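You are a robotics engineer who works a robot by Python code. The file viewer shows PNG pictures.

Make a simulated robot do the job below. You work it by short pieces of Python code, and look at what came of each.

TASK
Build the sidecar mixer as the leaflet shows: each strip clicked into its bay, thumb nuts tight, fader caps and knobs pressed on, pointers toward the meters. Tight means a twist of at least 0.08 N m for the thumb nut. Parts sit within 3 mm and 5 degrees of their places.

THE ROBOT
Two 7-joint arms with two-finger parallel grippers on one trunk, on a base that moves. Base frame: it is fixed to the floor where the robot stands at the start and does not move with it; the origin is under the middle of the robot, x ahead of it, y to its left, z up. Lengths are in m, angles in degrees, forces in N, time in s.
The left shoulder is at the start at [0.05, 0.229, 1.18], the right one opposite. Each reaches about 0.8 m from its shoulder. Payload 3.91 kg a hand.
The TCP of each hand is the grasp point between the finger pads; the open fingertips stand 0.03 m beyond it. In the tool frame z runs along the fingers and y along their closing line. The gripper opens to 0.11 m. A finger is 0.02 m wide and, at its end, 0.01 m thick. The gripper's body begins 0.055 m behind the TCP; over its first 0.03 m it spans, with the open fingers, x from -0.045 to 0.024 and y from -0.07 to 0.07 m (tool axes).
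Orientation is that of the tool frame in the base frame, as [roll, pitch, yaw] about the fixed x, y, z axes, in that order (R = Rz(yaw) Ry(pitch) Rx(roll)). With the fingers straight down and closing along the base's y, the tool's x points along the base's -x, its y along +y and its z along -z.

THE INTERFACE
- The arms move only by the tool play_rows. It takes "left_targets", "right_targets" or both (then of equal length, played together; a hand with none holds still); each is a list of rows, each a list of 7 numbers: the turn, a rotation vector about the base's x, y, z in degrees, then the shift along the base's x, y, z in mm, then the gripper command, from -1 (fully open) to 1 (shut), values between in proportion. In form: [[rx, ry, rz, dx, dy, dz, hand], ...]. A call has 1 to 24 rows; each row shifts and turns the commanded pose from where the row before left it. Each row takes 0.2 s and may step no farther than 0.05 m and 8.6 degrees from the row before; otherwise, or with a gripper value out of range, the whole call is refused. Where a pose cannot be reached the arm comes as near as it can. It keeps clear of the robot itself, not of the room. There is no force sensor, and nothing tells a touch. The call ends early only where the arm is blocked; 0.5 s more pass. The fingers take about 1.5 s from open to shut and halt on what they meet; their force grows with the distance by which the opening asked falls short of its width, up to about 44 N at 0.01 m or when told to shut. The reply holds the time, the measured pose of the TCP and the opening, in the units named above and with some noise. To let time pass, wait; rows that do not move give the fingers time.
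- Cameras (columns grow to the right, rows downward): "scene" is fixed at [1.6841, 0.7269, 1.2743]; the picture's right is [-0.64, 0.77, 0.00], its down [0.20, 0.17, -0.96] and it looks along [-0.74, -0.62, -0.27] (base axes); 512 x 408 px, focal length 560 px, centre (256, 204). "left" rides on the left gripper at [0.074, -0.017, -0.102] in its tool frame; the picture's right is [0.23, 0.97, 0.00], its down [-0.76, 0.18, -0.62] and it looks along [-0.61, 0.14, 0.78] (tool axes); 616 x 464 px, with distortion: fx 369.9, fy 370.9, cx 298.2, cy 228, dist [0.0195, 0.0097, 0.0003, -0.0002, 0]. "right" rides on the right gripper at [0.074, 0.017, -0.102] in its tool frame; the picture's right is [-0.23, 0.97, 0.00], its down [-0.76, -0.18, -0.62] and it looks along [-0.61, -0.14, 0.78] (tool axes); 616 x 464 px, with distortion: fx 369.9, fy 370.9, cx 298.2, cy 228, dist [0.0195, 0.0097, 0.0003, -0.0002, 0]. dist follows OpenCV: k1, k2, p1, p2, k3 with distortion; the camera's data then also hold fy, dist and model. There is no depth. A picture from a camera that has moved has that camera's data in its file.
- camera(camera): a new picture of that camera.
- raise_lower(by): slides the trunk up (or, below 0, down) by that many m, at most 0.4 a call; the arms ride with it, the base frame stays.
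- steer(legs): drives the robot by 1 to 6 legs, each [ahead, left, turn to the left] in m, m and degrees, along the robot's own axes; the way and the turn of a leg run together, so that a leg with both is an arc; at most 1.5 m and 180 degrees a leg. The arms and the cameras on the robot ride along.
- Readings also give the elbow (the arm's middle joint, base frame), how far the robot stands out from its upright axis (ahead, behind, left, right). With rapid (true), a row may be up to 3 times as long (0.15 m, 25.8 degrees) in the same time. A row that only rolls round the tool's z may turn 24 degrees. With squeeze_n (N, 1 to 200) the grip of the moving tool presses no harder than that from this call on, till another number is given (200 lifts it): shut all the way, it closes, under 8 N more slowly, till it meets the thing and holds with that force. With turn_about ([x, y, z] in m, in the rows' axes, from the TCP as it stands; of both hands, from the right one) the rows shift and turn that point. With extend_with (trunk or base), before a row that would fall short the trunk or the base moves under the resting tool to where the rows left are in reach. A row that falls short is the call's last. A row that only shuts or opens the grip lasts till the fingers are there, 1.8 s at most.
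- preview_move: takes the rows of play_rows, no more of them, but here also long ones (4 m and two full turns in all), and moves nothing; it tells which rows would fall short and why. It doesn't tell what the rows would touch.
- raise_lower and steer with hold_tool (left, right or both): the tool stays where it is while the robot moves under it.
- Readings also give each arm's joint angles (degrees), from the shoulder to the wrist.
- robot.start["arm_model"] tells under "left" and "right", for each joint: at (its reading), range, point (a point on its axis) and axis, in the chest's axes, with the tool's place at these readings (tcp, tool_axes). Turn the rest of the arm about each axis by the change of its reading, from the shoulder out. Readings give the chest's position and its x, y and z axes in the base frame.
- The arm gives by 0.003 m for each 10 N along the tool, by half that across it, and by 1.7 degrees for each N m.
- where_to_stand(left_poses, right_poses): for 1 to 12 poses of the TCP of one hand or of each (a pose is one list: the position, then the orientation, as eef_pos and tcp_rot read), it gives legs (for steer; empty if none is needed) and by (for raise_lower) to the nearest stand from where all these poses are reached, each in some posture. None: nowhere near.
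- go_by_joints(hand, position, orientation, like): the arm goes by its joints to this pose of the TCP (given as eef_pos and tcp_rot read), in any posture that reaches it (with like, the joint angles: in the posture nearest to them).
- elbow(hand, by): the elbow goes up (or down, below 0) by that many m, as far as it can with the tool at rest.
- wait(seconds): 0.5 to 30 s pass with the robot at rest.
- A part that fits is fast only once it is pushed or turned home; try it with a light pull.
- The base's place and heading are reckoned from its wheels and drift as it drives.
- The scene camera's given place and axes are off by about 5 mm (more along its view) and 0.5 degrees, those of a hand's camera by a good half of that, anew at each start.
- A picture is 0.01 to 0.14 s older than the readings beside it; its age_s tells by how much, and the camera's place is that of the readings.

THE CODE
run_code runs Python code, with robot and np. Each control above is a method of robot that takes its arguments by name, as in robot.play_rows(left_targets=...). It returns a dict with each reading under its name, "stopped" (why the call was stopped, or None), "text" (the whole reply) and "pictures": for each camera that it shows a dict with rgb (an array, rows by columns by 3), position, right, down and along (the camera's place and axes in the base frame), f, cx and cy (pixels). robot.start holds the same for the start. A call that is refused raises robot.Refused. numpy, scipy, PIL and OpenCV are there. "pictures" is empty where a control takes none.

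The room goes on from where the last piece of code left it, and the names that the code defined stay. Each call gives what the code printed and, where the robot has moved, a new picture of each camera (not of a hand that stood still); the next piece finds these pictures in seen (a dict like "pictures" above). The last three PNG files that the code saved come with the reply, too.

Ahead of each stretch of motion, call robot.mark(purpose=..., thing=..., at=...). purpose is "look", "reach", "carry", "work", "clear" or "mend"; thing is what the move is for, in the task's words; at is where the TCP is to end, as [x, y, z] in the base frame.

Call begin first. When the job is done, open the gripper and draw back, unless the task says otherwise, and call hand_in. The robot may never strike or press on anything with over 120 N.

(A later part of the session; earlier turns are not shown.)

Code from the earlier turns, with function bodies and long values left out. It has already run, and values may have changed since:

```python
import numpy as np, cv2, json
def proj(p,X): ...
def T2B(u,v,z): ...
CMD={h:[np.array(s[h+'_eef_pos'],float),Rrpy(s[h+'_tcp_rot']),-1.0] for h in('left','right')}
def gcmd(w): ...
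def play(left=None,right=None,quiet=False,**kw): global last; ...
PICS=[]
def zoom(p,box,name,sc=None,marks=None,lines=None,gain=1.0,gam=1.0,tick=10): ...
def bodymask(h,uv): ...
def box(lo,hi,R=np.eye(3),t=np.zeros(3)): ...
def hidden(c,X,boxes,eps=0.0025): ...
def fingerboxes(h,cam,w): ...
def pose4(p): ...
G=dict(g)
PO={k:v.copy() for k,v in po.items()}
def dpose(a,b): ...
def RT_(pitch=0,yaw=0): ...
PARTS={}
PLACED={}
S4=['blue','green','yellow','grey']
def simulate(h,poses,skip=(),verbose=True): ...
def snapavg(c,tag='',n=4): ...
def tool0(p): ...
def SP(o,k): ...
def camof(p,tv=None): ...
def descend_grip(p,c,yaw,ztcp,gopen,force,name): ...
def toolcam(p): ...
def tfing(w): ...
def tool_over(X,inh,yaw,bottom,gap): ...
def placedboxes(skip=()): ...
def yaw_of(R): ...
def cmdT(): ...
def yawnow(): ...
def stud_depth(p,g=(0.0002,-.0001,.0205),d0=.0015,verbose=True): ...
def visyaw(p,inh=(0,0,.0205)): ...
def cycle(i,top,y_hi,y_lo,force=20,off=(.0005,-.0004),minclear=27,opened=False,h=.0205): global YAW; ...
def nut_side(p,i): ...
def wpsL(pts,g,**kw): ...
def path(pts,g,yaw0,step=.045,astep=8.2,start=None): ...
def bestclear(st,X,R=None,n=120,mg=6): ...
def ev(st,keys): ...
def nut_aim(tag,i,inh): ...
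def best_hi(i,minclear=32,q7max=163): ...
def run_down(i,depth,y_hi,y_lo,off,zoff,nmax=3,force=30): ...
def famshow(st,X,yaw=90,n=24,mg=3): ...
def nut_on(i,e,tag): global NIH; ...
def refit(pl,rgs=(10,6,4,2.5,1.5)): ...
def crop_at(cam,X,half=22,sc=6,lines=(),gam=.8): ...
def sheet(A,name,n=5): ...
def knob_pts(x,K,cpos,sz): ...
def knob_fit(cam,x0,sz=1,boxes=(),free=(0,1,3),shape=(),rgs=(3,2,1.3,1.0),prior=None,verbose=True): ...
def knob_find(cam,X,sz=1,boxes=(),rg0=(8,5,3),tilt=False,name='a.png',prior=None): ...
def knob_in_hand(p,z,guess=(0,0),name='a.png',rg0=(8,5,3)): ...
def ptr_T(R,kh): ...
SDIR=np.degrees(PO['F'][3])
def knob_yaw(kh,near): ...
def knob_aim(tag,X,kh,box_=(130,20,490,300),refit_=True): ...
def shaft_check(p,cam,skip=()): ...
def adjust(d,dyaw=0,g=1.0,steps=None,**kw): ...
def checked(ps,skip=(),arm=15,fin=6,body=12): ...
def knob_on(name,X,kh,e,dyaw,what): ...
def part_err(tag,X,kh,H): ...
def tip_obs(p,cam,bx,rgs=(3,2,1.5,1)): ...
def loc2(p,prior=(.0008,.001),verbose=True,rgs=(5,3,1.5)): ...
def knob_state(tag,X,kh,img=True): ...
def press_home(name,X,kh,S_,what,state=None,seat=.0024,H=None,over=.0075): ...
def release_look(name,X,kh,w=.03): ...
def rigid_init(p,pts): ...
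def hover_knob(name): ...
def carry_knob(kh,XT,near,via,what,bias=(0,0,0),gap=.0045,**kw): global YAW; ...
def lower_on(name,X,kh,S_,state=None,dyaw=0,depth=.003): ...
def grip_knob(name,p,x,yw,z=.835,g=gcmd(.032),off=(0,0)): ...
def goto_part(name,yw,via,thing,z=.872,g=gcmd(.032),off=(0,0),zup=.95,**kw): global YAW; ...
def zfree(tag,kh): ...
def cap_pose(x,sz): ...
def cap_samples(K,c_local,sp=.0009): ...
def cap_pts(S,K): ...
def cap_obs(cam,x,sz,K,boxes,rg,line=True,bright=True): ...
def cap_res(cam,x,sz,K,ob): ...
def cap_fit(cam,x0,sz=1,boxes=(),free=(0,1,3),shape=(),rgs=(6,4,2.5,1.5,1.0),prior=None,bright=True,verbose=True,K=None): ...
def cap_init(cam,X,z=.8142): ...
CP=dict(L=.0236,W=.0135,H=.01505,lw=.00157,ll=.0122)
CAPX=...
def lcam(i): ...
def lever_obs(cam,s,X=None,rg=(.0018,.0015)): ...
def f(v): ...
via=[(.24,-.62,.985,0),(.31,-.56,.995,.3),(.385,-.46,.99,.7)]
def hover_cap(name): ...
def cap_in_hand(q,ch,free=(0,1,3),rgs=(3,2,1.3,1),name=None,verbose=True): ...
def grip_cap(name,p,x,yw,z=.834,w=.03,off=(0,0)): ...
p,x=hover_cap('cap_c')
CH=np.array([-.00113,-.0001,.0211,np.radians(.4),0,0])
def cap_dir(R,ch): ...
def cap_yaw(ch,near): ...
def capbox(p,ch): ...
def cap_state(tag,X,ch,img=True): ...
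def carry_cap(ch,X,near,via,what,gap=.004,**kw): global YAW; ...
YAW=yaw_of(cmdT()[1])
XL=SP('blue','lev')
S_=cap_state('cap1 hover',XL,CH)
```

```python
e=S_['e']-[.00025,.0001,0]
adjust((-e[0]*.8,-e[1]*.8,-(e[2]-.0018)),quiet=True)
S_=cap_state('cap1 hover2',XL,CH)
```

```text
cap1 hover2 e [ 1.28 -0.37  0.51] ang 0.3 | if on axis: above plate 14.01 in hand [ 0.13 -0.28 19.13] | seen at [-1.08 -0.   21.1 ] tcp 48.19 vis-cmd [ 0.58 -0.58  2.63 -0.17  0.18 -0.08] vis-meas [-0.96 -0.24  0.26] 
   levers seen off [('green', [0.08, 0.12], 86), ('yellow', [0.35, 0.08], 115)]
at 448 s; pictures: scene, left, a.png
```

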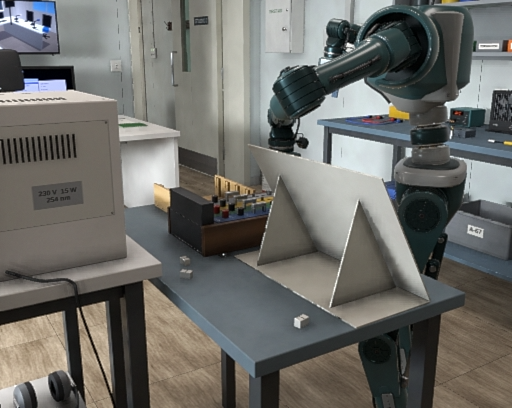

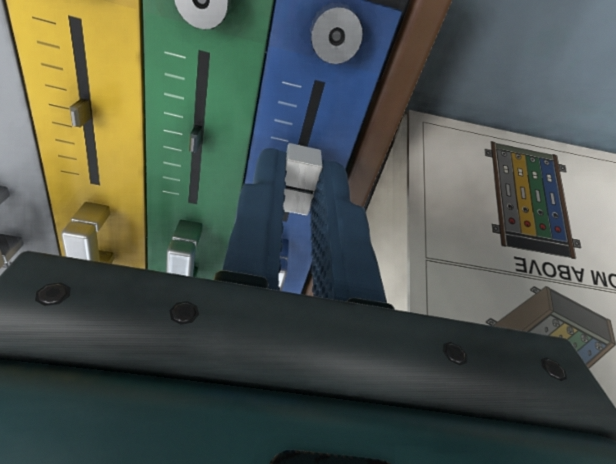

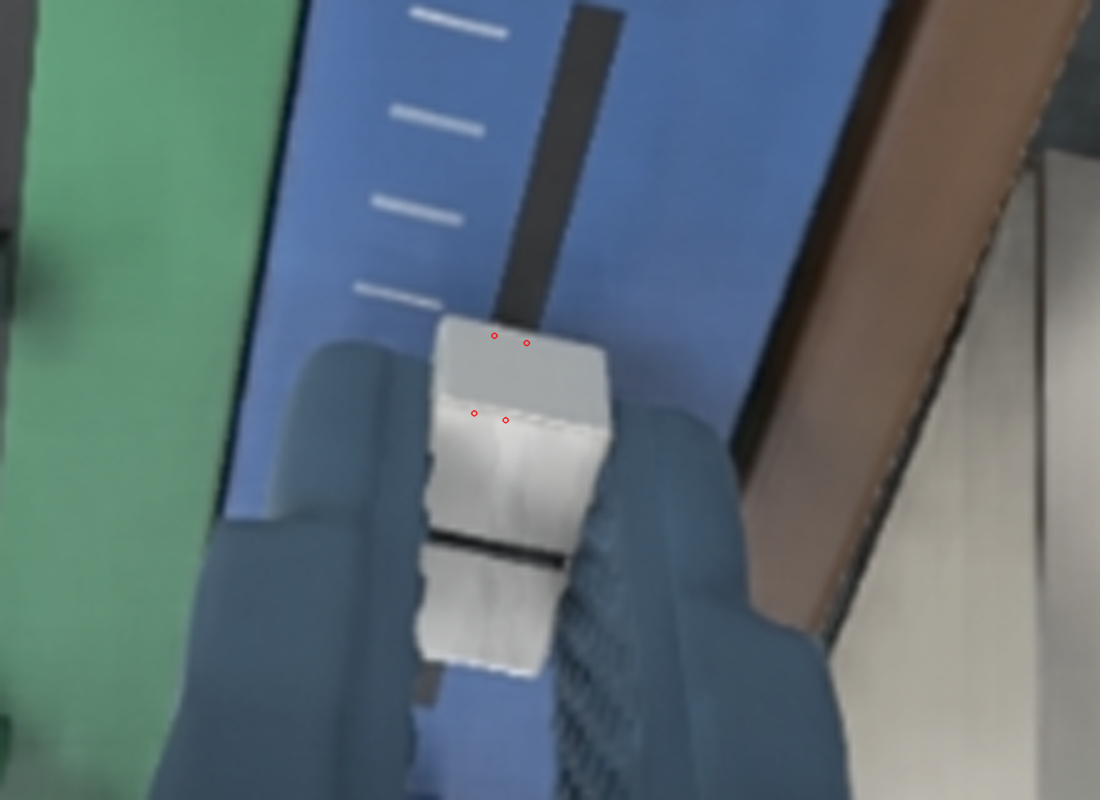

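```python
e=S_['e']-[.0002,.0001,0];d=-e[:2]*.85
adjust(None,steps=[(d[0],d[1],.0004),(d[0],d[1],-.0015),(d[0],d[1],-.004)],quiet=True)
S_=cap_state('cap1 on',XL,CH)
```

```text
cap1 on e [ 0.08 -0.23 -3.34] ang 0.2 | if on axis: above plate 8.33 in hand [-0.99 -0.03 20.96] | seen at [-1.08 -0.01 21.1 ] tcp 44.34 vis-cmd [ 0.31 -0.87  2.77 -0.11  0.2  -0.13] vis-meas [-0.47 -0.4  -0.19] 
   levers seen off [('green', [0.3, 0.05], 89), ('yellow', [-0.02, 0.08], 117)]
at 449 s; pictures: scene, left, a.png
```

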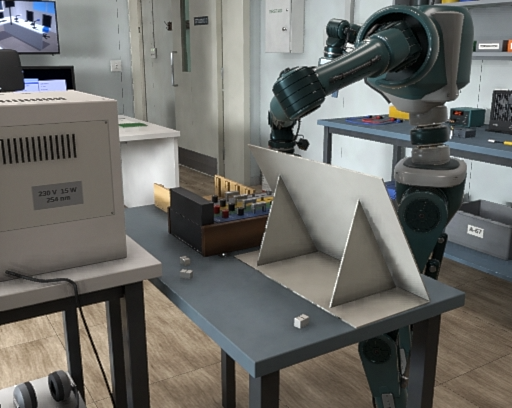

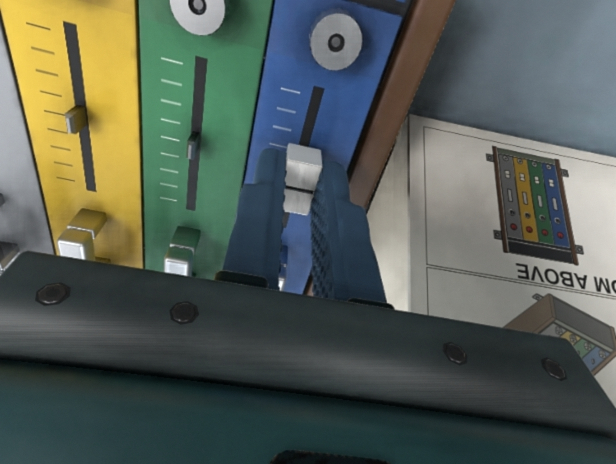

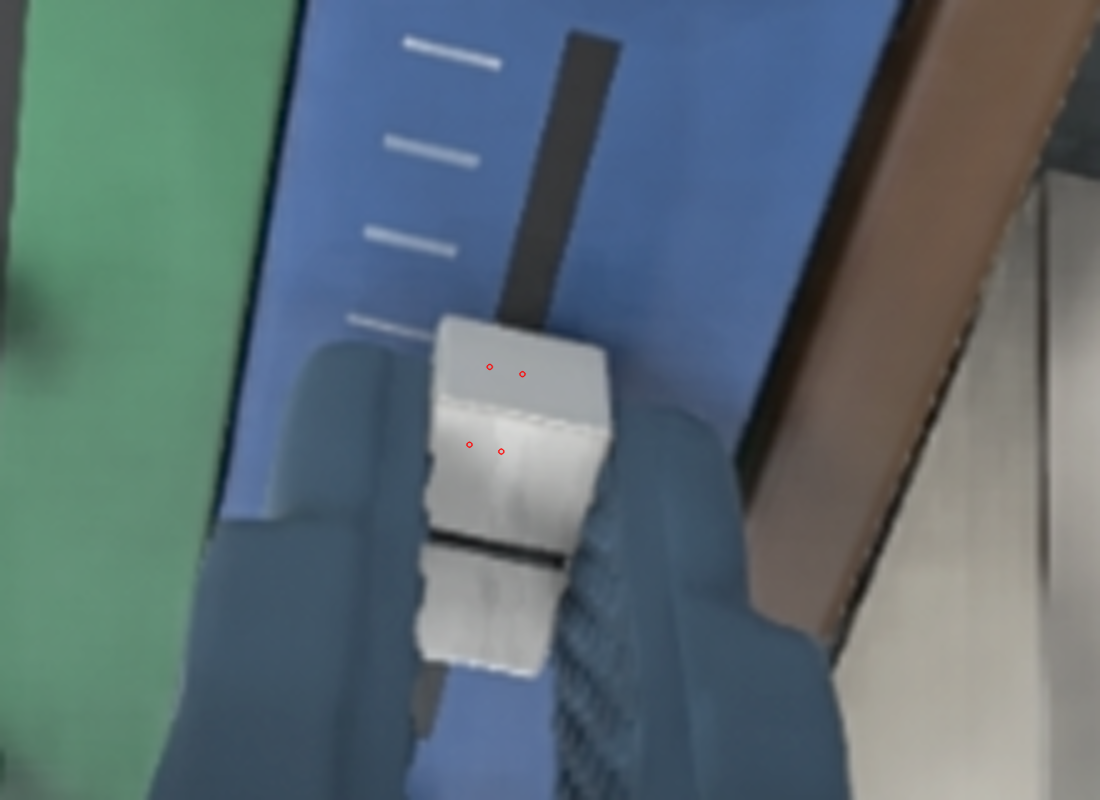

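```python
def cap_press(name,X,ch,S_,what,seat=.002,over=.0075):
    dz=X[2]+S_['e'][2]-(.8742+seat);t=cmdT()[0]
    robot.mark(purpose='work',thing='press on '+what,at=list(T2B(t[0],t[1],t[2]-dz)))
    adjust(None,steps=[(0,0,-dz),(0,0,-dz-over)],quiet=True)
    A=cap_state(name+' pressed',X,ch);A['load']=A['vc'][2]-S_['vc'][2];print('bottom above plate %.2f, load about %.0f N'%((X[2]+A['e'][2]-.8742)*1000,A['load']/.3));return A
A1=cap_press('cap1',XL,CH,S_,'the fader cap of the blue strip')
```

```text
cap1 pressed e [  0.1   -0.26 -10.92] ang 0.1 | if on axis: above plate 0.65 in hand [-1.07 -0.02 21.06] | seen at [-1.1  -0.01 21.1 ] tcp 36.76 vis-cmd [ 0.11 -0.82  8.88 -0.22 -0.12 -0.13] vis-meas [-0.93  0.09 -0.48] 
   levers seen off [('green', [0.26, 0.03], 90), ('yellow', [0.26, 0.04], 125)]
bottom above plate 0.61, load about 20 N
at 450 s; pictures: scene, left, a.png
```

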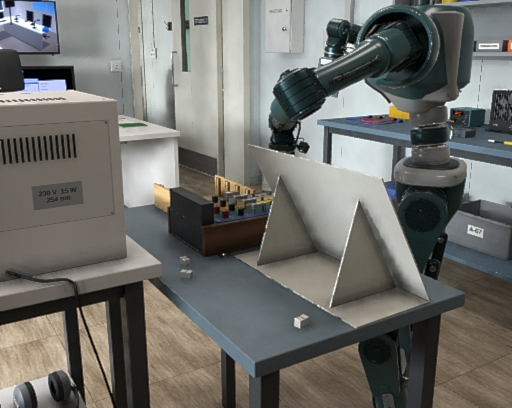

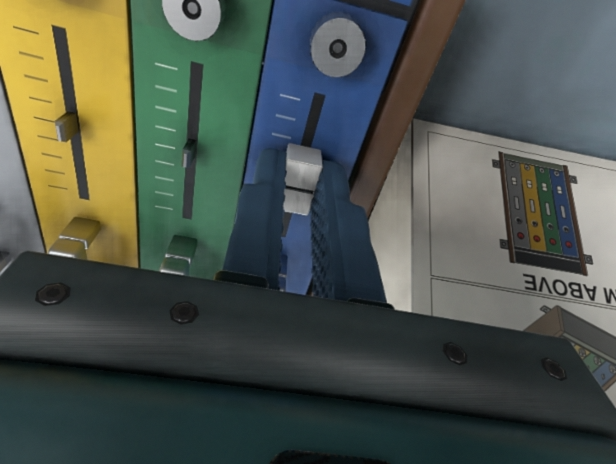

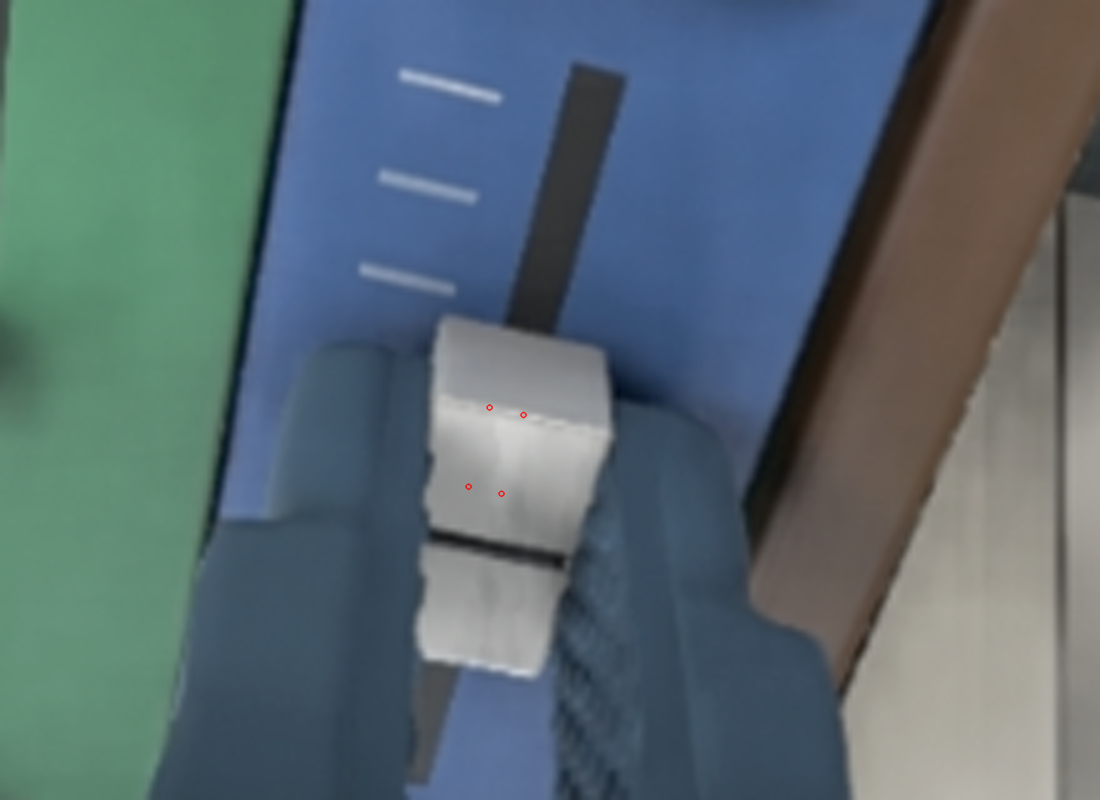

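```python
def cap_pull(name,X,ch,A,pull=.0024):
    adjust((0,0,A['load']/1000+pull),quiet=True);B=cap_state(name+' pulled',X,ch)
    print('rose %.2f mm, pull about %.0f N'%((B['e'][2]-A['e'][2])*1000,(A['vc'][2]-A['load']-B['vc'][2])/.3));return B
B1=cap_pull('cap1',XL,CH,A1,pull=.003)
```

```text
cap1 pulled e [  0.37  -0.03 -10.27] ang 0.1 | if on axis: above plate 1.87 in hand [-0.72 -0.09 20.49] | seen at [-1.1 -0.  21.1] tcp 37.41 vis-cmd [ 0.51 -0.65  0.42 -0.13  0.08 -0.16] vis-meas [ 0.14  0.17 -0.23] 
   levers seen off [('green', [0.18, 0.03], 87), ('yellow', [0.34, 0.04], 117)]
rose 0.65 mm, pull about 8 N
at 450 s; pictures: scene, a.png
```

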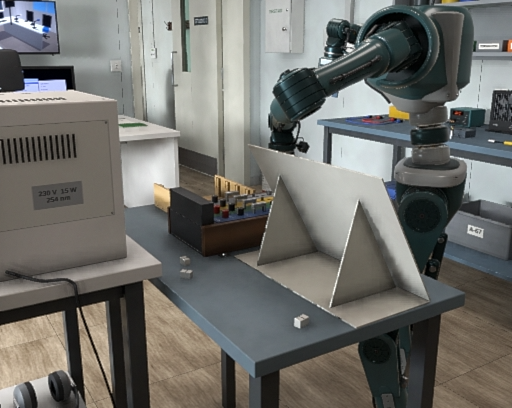

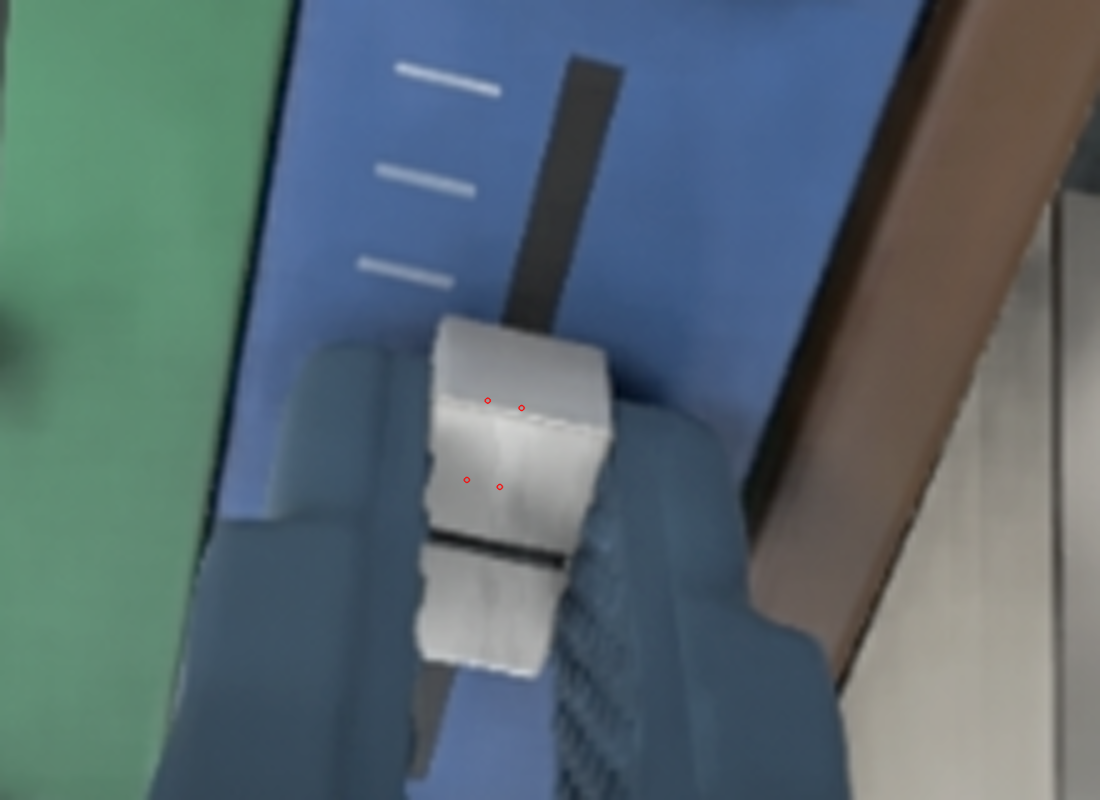

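```python
adjust((0,0,.002),quiet=True);B2=cap_state('cap1 pulled2',XL,CH)
```

```text
cap1 pulled2 e [  0.42   0.   -10.15] ang 0.1 | if on axis: above plate 2.11 in hand [-0.64 -0.12 20.36] | seen at [-1.09 -0.01 21.1 ] tcp 37.53 vis-cmd [ 0.62 -0.62 -1.46 -0.12  0.19 -0.17] vis-meas [ 0.16  0.18 -0.21] 
   levers seen off [('green', [0.26, 0.03], 88), ('yellow', [0.19, 0.06], 124)]
at 451 s; pictures: scene, a.png
```

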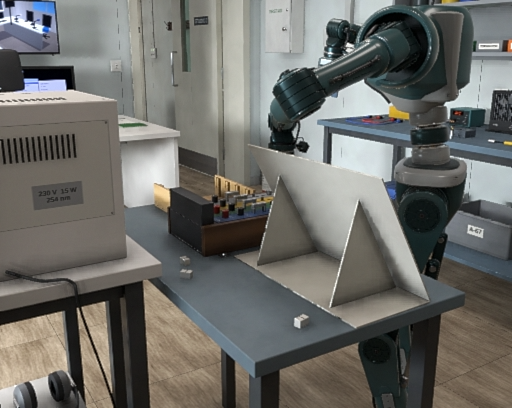

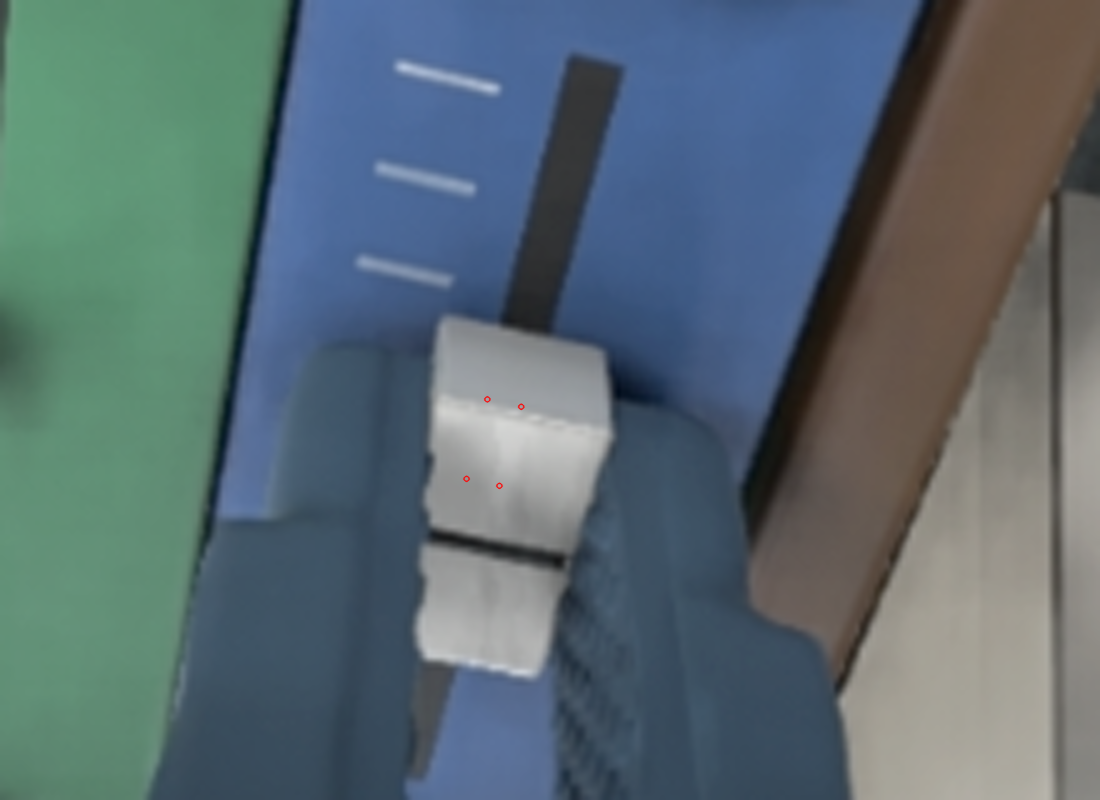

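```python
def cap_release(name,X,ch,what,w=.028):
    p0,R0,_=CMD['left'];robot.mark(purpose='clear',thing=what,at=list(p0));play(left=[(p0,R0,gcmd(w))],quiet=True)
    p=snapavg('left',name+' set',n=6);top=np.r_[X[:2],.8742+.001+CP['H']];p['occ']=placedboxes()+[box(top+[-.013,-.008,-.02],top+[.013,.008,.001])]
    cam,tv=loc2(p,verbose=False);bx=fingerboxes('left',cam,p['w'])
    x,K,uv=cap_fit(cam,np.r_[top,np.radians(SDIR),0,0],1,bx,free=(0,1,3),rgs=(3,2,1.3,1),bright=False);cap_fit(cam,x,1,bx,free=(0,1,2,3),rgs=(1.3,1),bright=False)
    print(name,'off',((x[:2]-X[:2])*1000).round(2),'turned %.1f'%(np.degrees(x[3])-SDIR));zoom(cam,(245,130,355,240),'b.png',sc=7,marks=uv,tick=0);PLACED[name]=top
cap_release('cap1',XL,CH,'fader cap of the blue strip')
YAW=yaw_of(cmdT()[1]);print(YAW)
g=gcmd(.03);t=cmdT()[0];c=CAPX['cap_b'];yw=129
via=[(.16,-.53,.975,0.1),(.30,-.545,.995,.45),(.385,-.46,.99,.8)]
pts=[(t[0],t[1],.945,YAW,CMD['left'][2])]+[(*v[:3],YAW+(yw-YAW)*v[3]) for v in via]+[(c[0],c[1],.902,yw),(c[0],c[1],.872,yw),(c[0],c[1],.834,yw)]
ps=path(pts,g,YAW);o=simulate('left',ps,skip=('cap_b',))
for x in o: print(x)
```

```text
cap [ 104.98 -492.33  890.25] ang -1.3 tilt [0. 0.] {} n [108  24   4] med px 0.13
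cap [ 104.69 -492.4   890.77] ang -1.1 tilt [0. 0.] {} n [109  24   4] med px 0.12
cap1 off [ 0.18 -0.32] turned -0.1
-0.7434519056412829
sim: arm 48 fingers (14, 'cap1') body (19, 'uv') joint margin 16 ok True end [48, 67, -80, 57, -88, 57, -7] [ 0.24  -0.211  1.185]
(0, True, 73, (14, 'cap1'), (57, 'leaflet'), 16, [59, 63, -88, 128, -118, 78, -58], array([ 0.248, -0.237,  1.195]))
(1, True, 83, (32, 'handles'), (60, 'leaflet'), 19, [62, 64, -85, 125, -112, 81, -57], array([ 0.251, -0.239,  1.205]))
(2, True, 87, (47, 'handles'), (62, 'leaflet'), 25, [65, 63, -82, 119, -107, 82, -56], array([ 0.253, -0.248,  1.21 ]))
(3, True, 85, (50, 'handles'), (55, 'leaflet'), 29, [65, 64, -81, 115, -106, 82, -53], array([ 0.253, -0.243,  1.214]))
(4, True, 85, (54, 'handles'), (51, 'leaflet'), 33, [66, 64, -80, 111, -104, 82, -50], array([ 0.254, -0.241,  1.216]))
(5, True, 86, (61, 'handles'), (50, 'leaflet'), 32, [66, 64, -79, 107, -103, 83, -46], array([ 0.254, -0.241,  1.218]))
(6, True, 90, (43, 'bridge'), (54, 'leaflet'), 32, [67, 64, -78, 102, -102, 83, -43], array([ 0.254, -0.242,  1.22 ]))
(7, True, 95, (37, 'bridge'), (61, 'leaflet'), 32, [67, 64, -78, 97, -101, 83, -40], array([ 0.255, -0.246,  1.22 ]))
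(8, True, 100, (39, 'bridge'), (68, 'leaflet'), 31, [68, 63, -77, 93, -100, 84, -36], array([ 0.255, -0.247,  1.221]))
(9, True, 103, (39, 'bridge'), (63, 'leaflet'), 32, [67, 66, -77, 92, -100, 83, -31], array([ 0.254, -0.236,  1.224]))
(10, True, 107, (38, 'bridge'), (61, 'leaflet'), 33, [67, 68, -76, 91, -99, 82, -27], array([ 0.253, -0.226,  1.226]))
(11, True, 110, (37, 'bridge'), (63, 'leaflet'), 33, [66, 69, -76, 89, -98, 82, -22], array([ 0.252, -0.217,  1.229]))
(12, True, 113, (36, 'bridge'), (68, 'leaflet'), 34, [66, 71, -76, 87, -97, 81, -18], array([ 0.25 , -0.208,  1.231]))
(13, True, 116, (35, 'bridge'), (76, 'leaflet'), 35, [65, 72, -75, 85, -97, 80, -13], array([ 0.249, -0.201,  1.233]))
(14, True, 113, (33, 'bridge'), (86, 'leaflet'), 37, [64, 74, -76, 83, -96, 78, -9], array([ 0.247, -0.193,  1.233]))
(15, True, 99, (44, 'bridge'), (64, 'uv'), 42, [60, 75, -77, 79, -95, 73, -6], array([ 0.244, -0.186,  1.23 ]))
(16, True, 85, (68, 'bench'), (40, 'uv'), 46, [57, 75, -78, 74, -93, 69, -4], array([ 0.242, -0.182,  1.225]))
(17, True, 77, (43, 'bench'), (19, 'uv'), 50, [54, 74, -79, 68, -90, 65, -2], array([ 0.241, -0.184,  1.218]))
(18, True, 60, (34, 'bench'), (19, 'uv'), 55, [50, 69, -80, 61, -89, 60, -5], array([ 0.241, -0.201,  1.197]))
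(19, True, 48, (30, 'cap_a'), (19, 'uv'), 55, [48, 67, -80, 57, -88, 57, -7], array([ 0.24 , -0.211,  1.185]))
at 451 s; pictures: scene, left, b.png
```

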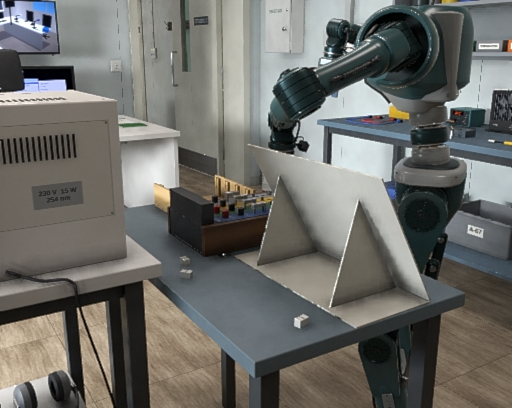

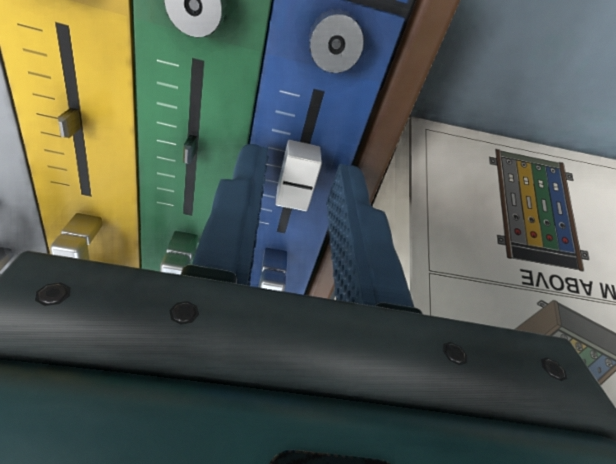

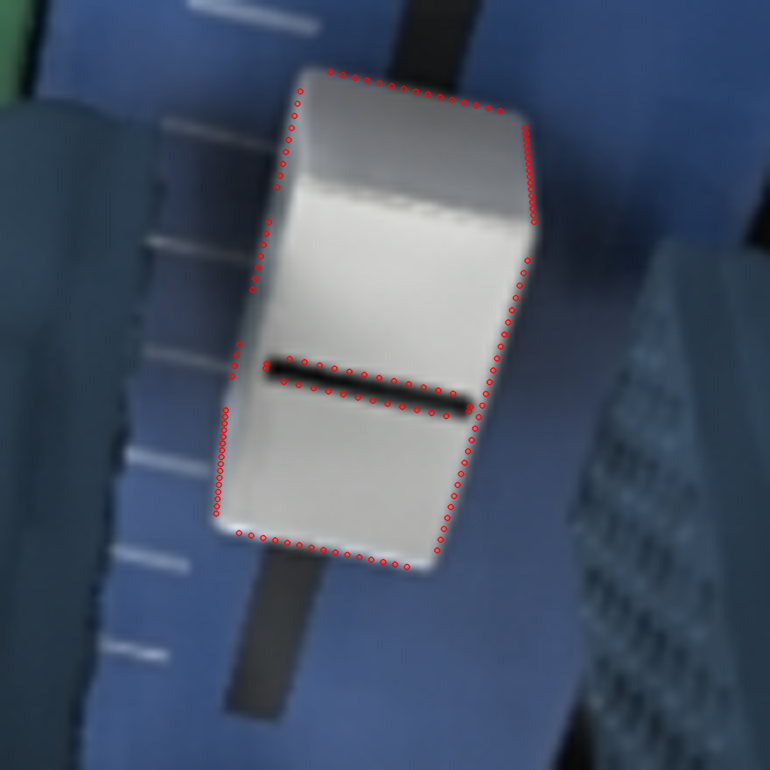

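```python
uvl=[np.linspace([.543,-.415,.856],[.543,-.415,1.19],12),np.linspace([.543,-.415,.856],[.543,-.79,.856],12),np.linspace([.543,-.415,.856],[.9,-.415,.856],12),np.linspace([.503,-.34,.856],[.503,-.9,.856],12),np.linspace([.503,-.34,.856],[.9,-.34,.856],12)]
A=[];names=[]
for i,p in enumerate(PICS):
    if p.get('cam')!='left' or 'measT' not in p or p.get('ep',0)<1: continue
    cam=camof(p);X=np.array([.543,-.415,.87]);uv=proj(cam,X)
    if (X-cam['position'])@cam['along']>.05 and 10<uv[0,0]<606 and 5<uv[0,1]<430 and bodymask('left',uv)[0]:
        names.append((i,p['tag'],uv.round().tolist(),round(float(np.linalg.norm(X-cam['position'])),2)))
print(names)
for i,*_ in sorted(names,key=lambda n:n[3])[:4]:
    cam=camof(PICS[i]);A.append(zoom(cam,(0,0,616,464),None,sc=1,tick=0,lines=[proj(cam,l[(l-cam['position'])@cam['along']>.03]) for l in uvl if ((l-cam['position'])@cam['along']>.03).sum()>1]))
if A: sheet(A,'a.png',2)
sp=seen['scene'];zoom(sp,(0,80,260,330),'b.png',sc=4,tick=0,lines=[proj(sp,np.array([T2B(*q) for q in l])) for l in uvl]);
```

```text
[]
at 451 s; pictures: b.png
```

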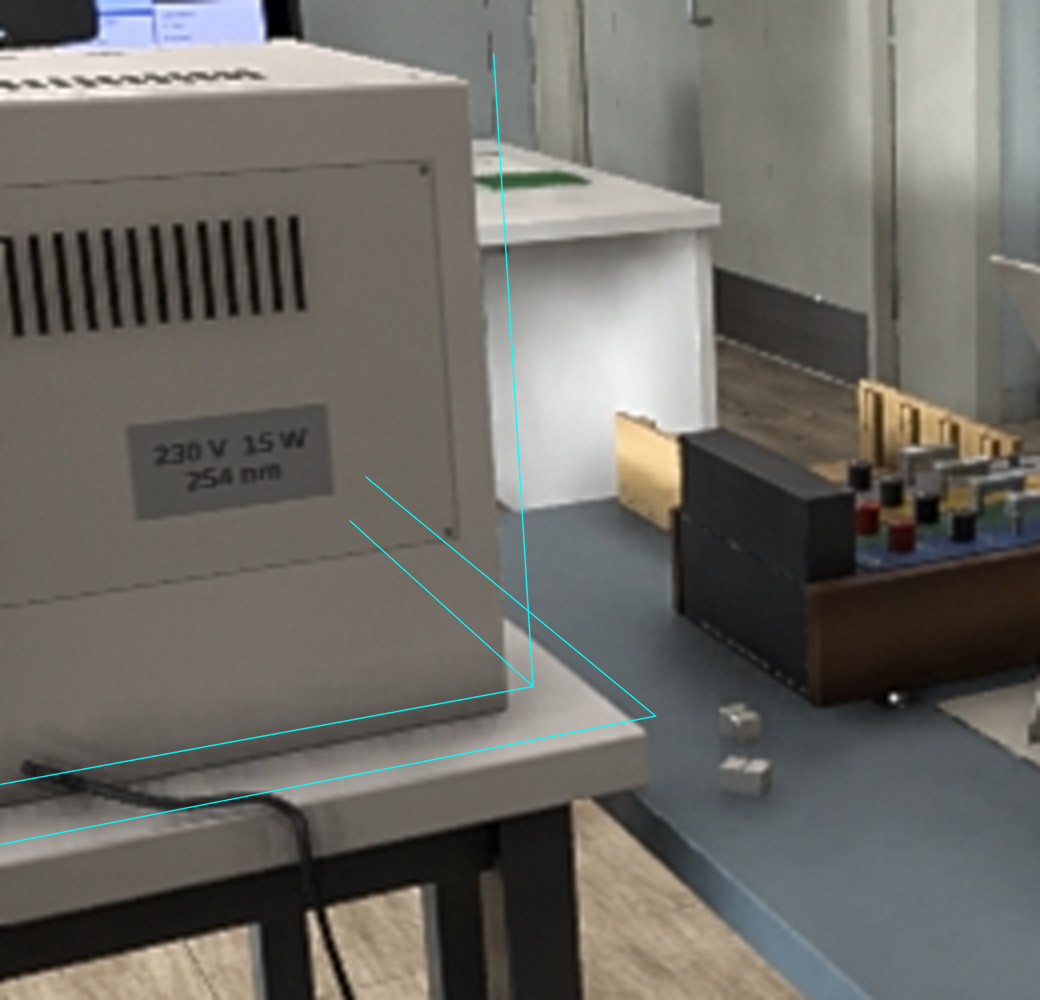

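```python
goto_part('cap_b',129,via,'fader cap',g=gcmd(.03),zup=.945,skip=('cap_b',))
p,x=hover_cap('cap_b')
```

```text
19 rows
sim: arm 70 fingers (15, 'cap1') body (19, 'uv') joint margin 16 ok True end [51, 71, -79, 64, -89, 61, -4] [ 0.242 -0.194  1.205]
at grip (20, True, 48, (30, 'cap_a'), (19, 'uv'), 56, [48, 67, -80, 58, -88, 57, -6], array([ 0.24 , -0.211,  1.185]))
left t 455.7 pos [ 0.8995 -0.1304  0.8731] T [ 0.4351 -0.3747  0.8724] err mm [-0.3 -0.6  0.4] deg [ 0.06  0.13 -0.35] open 0.0301 q [48.9, 70.5, -75.8, 62.8, -90.2, 62.1, -5.0] elbowT [ 0.236 -0.196  1.203] stop None
cap [ 435.08 -374.66  814.2 ] ang 129.0 tilt [0. 0.] {} n [108  24   4] med px 0.16
moved [-0.1 -0.6]
at 456 s; pictures: scene, left, a.png
```

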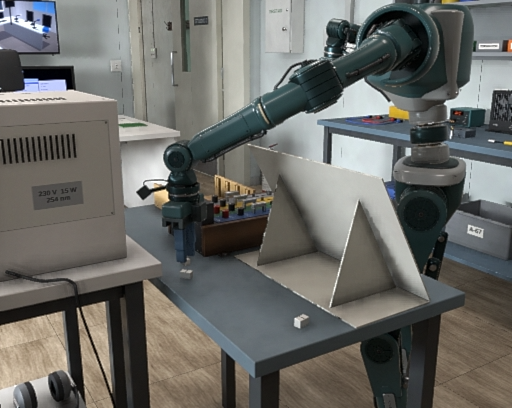

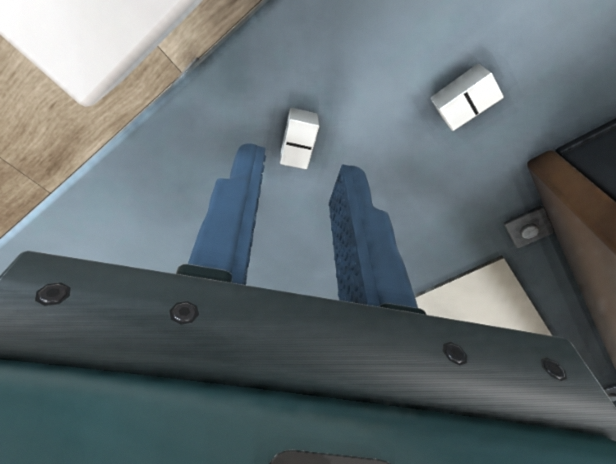

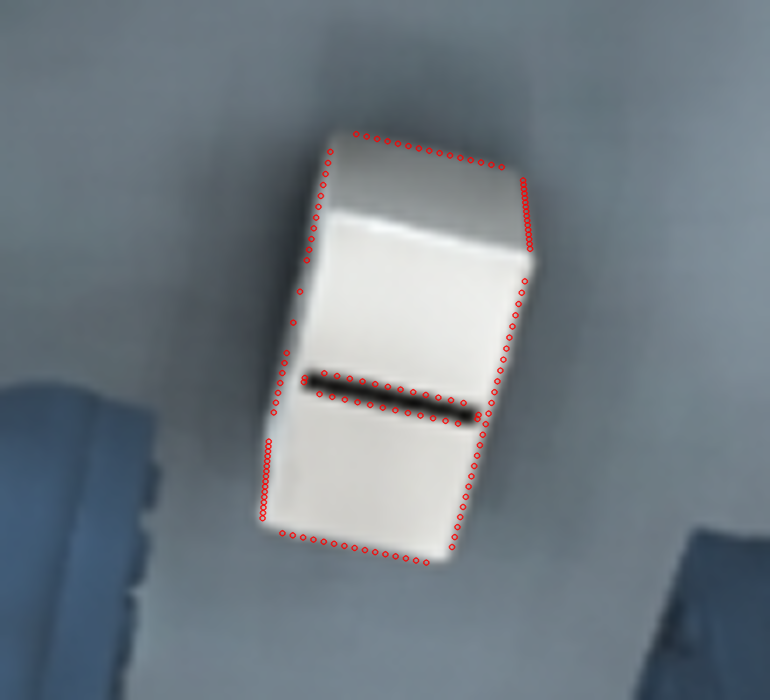

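```python
cam=camof(p);xa=cap_init(cam,PARTS['cap_a']);xa,_,_=cap_fit(cam,xa,rgs=(3,2,1.3,1))
CH=grip_cap('cap_b',p,x,129.3,z=.834);print(CH)
```

```text
cap [ 403.75 -447.15  814.2 ] ang 92.6 tilt [0. 0.] {} n [111  24   4] med px 0.14
sim: arm 45 fingers (29, 'cap_a') body (19, 'uv') joint margin 54 ok True end [46, 66, -76, 56, -89, 58, -7] [ 0.237 -0.213  1.183]
left t 457.5 pos [ 0.9003 -0.1307  0.8356] T [ 0.436  -0.3747  0.8349] err mm [ 0.6 -0.8  1.3] deg [ 0.03  0.22 -0.05] open 0.0131 q [49.0, 66.2, -80.8, 56.4, -87.1, 57.5, -7.2] elbowT [ 0.239 -0.214  1.183] stop None
expected in hand [-0.58  0.56 20.74] w 0.0131
cap [-0.99 -0.09 20.74] ang -0.1 tilt [0. 0.] {} n [71 23  2] med px 0.14
cap [-1.07 -0.07 20.88] ang -0.1 tilt [0. 0.] {} n [71 23  2] med px 0.13
cap [-0.99 -0.11 20.74] ang -0.5 tilt [-0.6  0. ] {} n [71 23  2] med px 0.14
[-0.001  -0.0001  0.0207 -0.002   0.      0.    ]
at 458 s; pictures: scene, left, c.png
```

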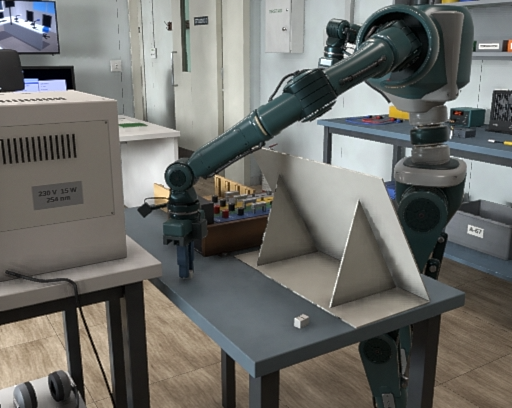

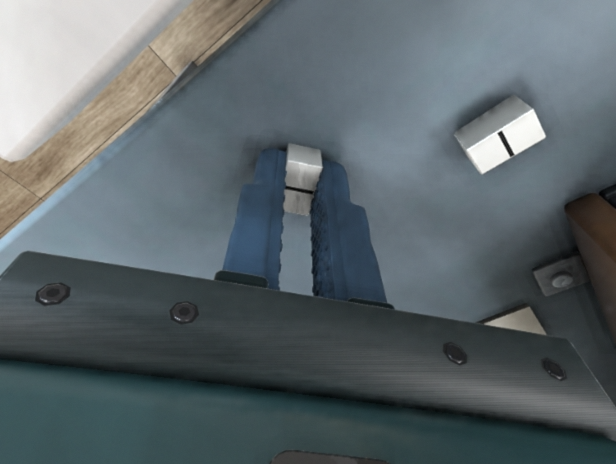

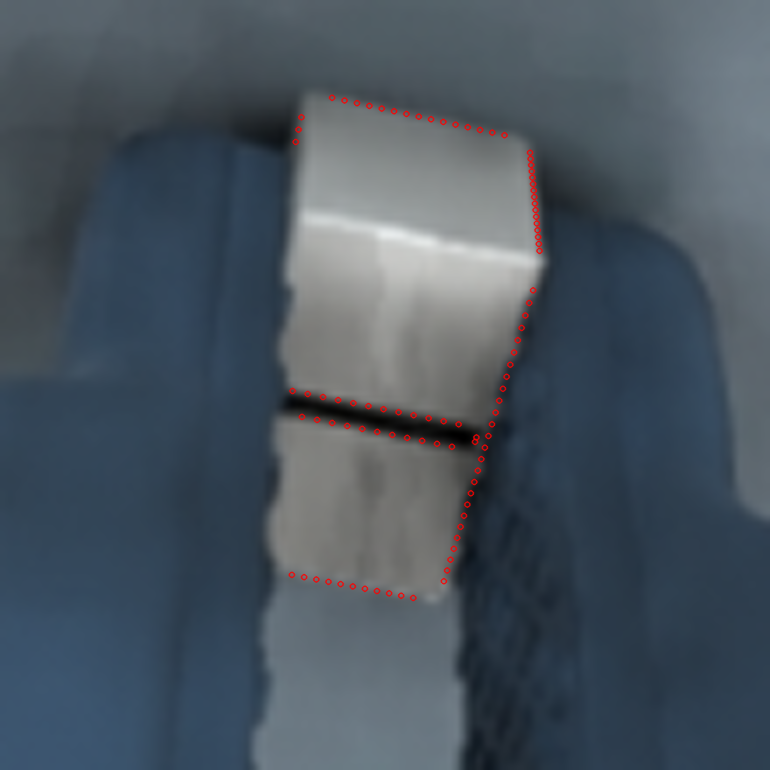

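```python
CAPX['cap_a']=np.array([.4038,-.4465,.8142,np.radians(92.3),0,0]);PARTS['cap_a']=CAPX['cap_a'][:3].copy()
CH[0]=-.00085;CH[2]=.0205
YAW=yaw_of(cmdT()[1]);print(YAW);XL=SP('green','lev')
carry_cap(CH,XL,180,[(.41,-.41,.935,0),(.375,-.475,.99,.1),(.30,-.545,.995,.45),(.19,-.55,.975,.9)],'fader cap to the green strip',gap=.0025)
S_=cap_state('cap2 hover',XL,CH)
```

```text
129.3
yaw 178.74436680228328 14
sim: arm 56 fingers (21, 'cap1') body (19, 'uv') joint margin 23 ok True end [56, 55, -84, 119, -117, 81, 120] [ 0.242 -0.277  1.171]
left t 460.8 pos [ 0.5313 -0.177   0.9276] T [ 0.1026 -0.5395  0.9269] err mm [-2.5 -0.5  3.2] deg [ 0.19 -0.07 -0.1 ] open 0.0131 q [55.4, 54.2, -82.5, 118.8, -117.6, 81.8, 119.7] elbowT [ 0.237 -0.28   1.165] stop None
cap2 hover e [-2.35 -2.07  4.66] ang 0.2 | if on axis: above plate 20.49 in hand [ 1.85 -0.69 16.21] | seen at [-0.79 -0.08 20.5 ] tcp 51.74 vis-cmd [-2.39 -2.17  2.16  0.18  0.04 -0.06] vis-meas [-0.21 -0.87 -1.  ] 
   levers seen off [('yellow', [-0.08, 0.2], 191), ('grey', [-0.15, 0.08], 140)]
at 461 s; pictures: scene, left, a.png
```

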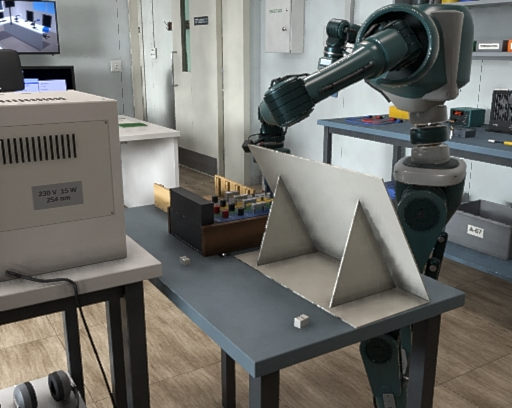

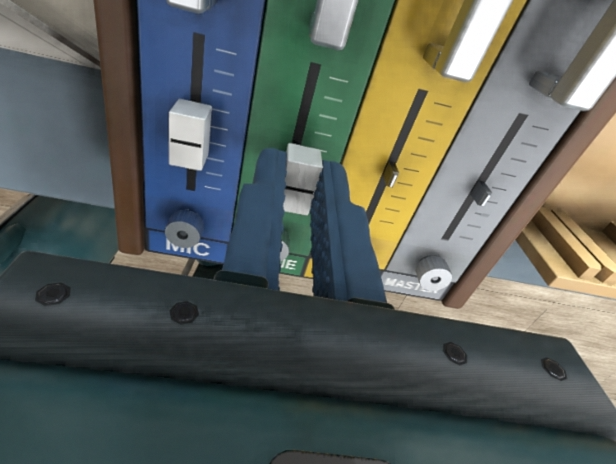

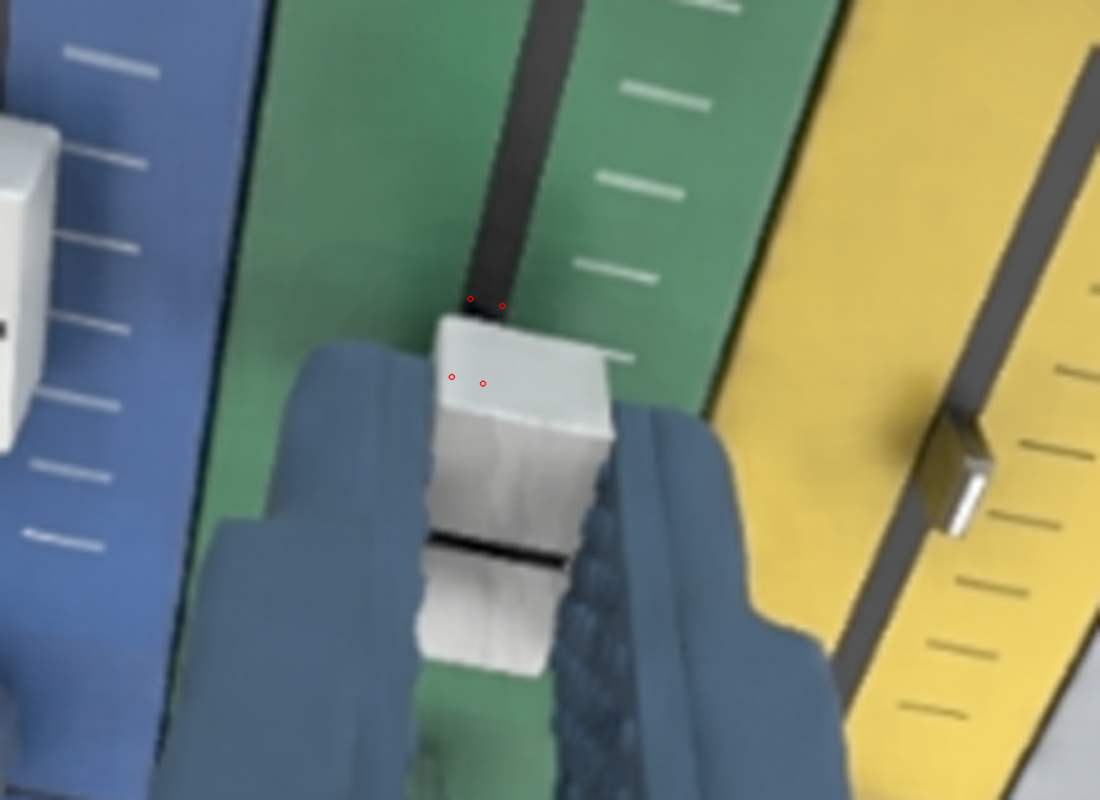

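```python
e=S_['e']-[-.0001,.00015,0]
adjust((-e[0]*.65,-e[1]*.8,-(e[2]-.002)),quiet=True)
S_=cap_state('cap2 hover2',XL,CH)
```

```text
cap2 hover2 e [-1.12 -0.4   1.88] ang 0.2 | if on axis: above plate 15.28 in hand [ 0.36 -0.34 18.62] | seen at [-0.79 -0.08 20.5 ] tcp 48.96 vis-cmd [-2.65 -2.2   2.04  0.07 -0.01 -0.11] vis-meas [-1.4  -0.79 -0.38] 
   levers seen off [('yellow', [-0.15, 0.23], 184), ('grey', [-0.1, 0.08], 127)]
at 461 s; pictures: scene, a.png
```

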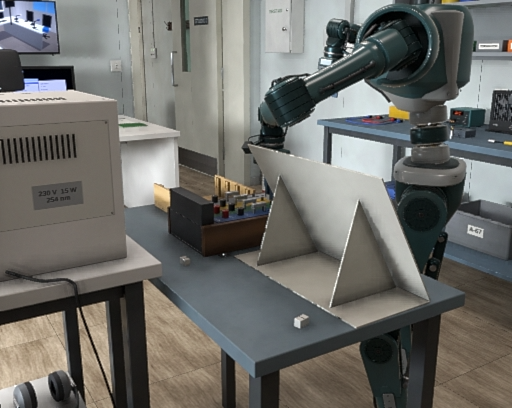

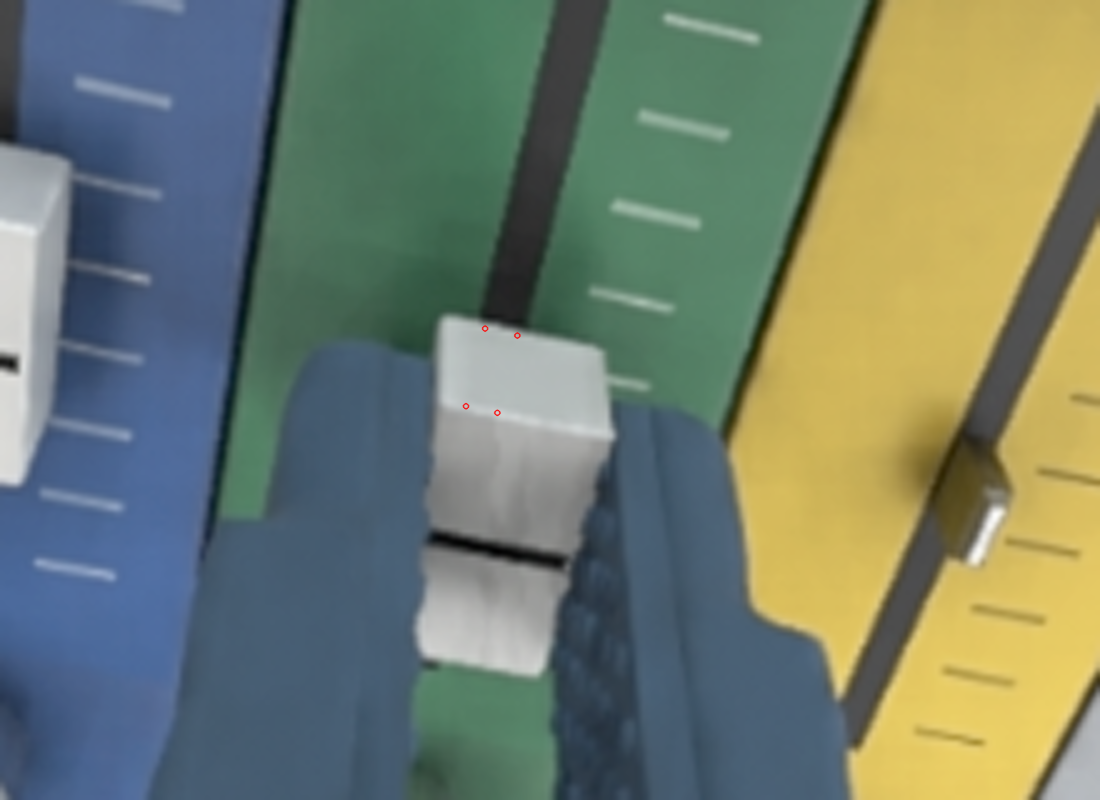

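```python
e=S_['e']-[-.00012,.00015,0];d=-e[:2]*.8
adjust(None,steps=[(d[0],d[1],-.0005),(d[0],d[1],-(e[2]+.0033))],quiet=True)
S_=cap_state('cap2 on',XL,CH)
```

```text
cap2 on e [ 1.43  0.03 -0.37] ang 0.1 | if on axis: above plate 8.97 in hand [-2.14  0.24 22.69] | seen at [-0.79 -0.07 20.5 ] tcp 46.71 vis-cmd [-0.95 -2.21  4.98  0.08 -0.11 -0.13] vis-meas [-0.92 -0.33 -0.93] 
   levers seen off [('yellow', [-0.15, 0.23], 175), ('grey', [0.0, 0.08], 127)]
at 462 s; pictures: scene, a.png
```

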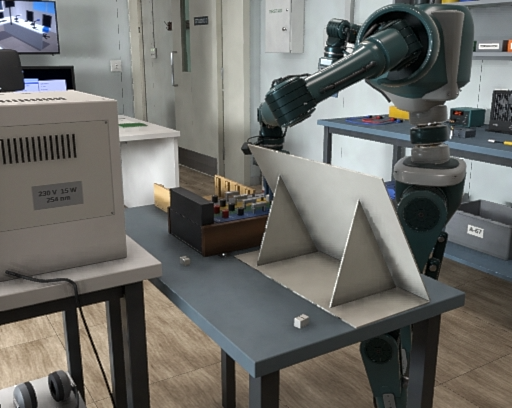

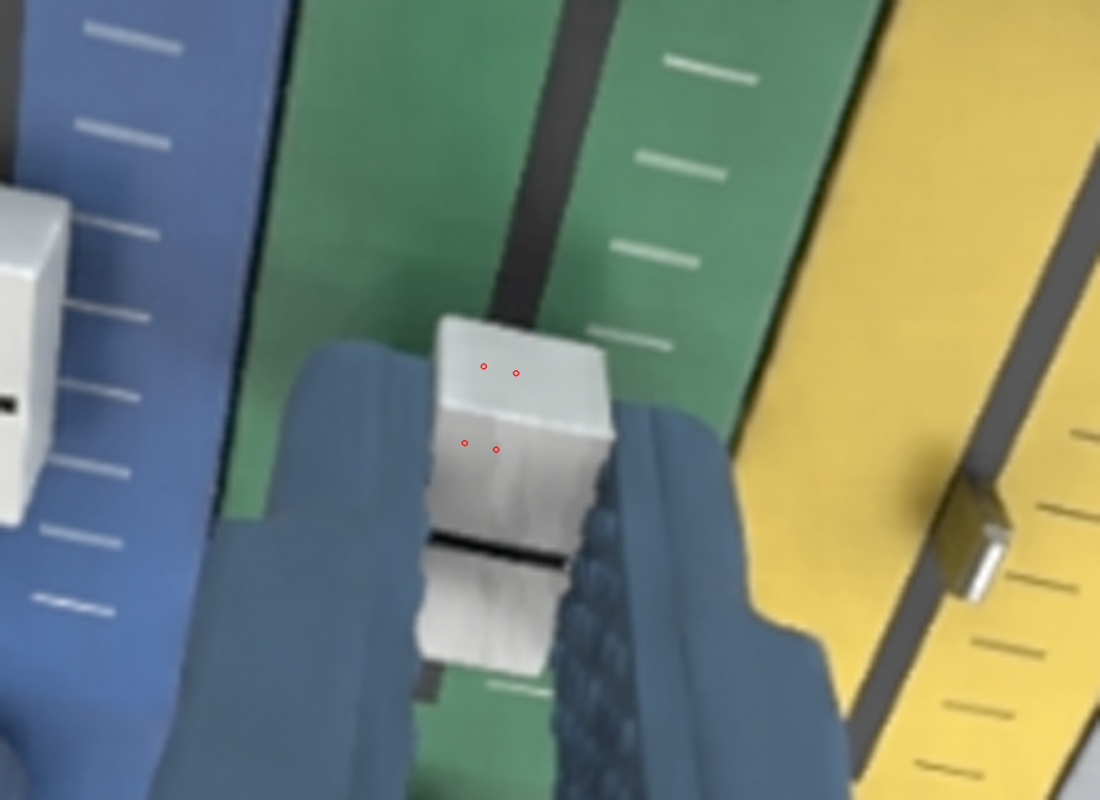

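```python
e=S_['e']-[-.00015,.00015,0];d=-e[:2]*.8
robot.mark(purpose='mend',thing='fader cap: centre it on the lever',at=list(T2B(XL[0],XL[1],.8742+.044)))
adjust(None,steps=[(d[0],d[1],.0033),(d[0],d[1],.0033),(d[0],d[1],-.0003)],quiet=True)
S_=cap_state('cap2 on2',XL,CH)
```

```text
cap2 on2 e [ 0.16  0.33 -4.34] ang 0.2 | if on axis: above plate 6.81 in hand [-1.03 -0.02 20.88] | seen at [-0.79 -0.07 20.5 ] tcp 42.74 vis-cmd [-0.82 -2.09  1.3   0.22  0.12 -0.15] vis-meas [-0.63 -0.57 -0.5 ] 
   levers seen off [('yellow', [-0.09, 0.14], 185), ('grey', [-0.15, 0.05], 127)]
at 463 s; pictures: scene, left, a.png
```

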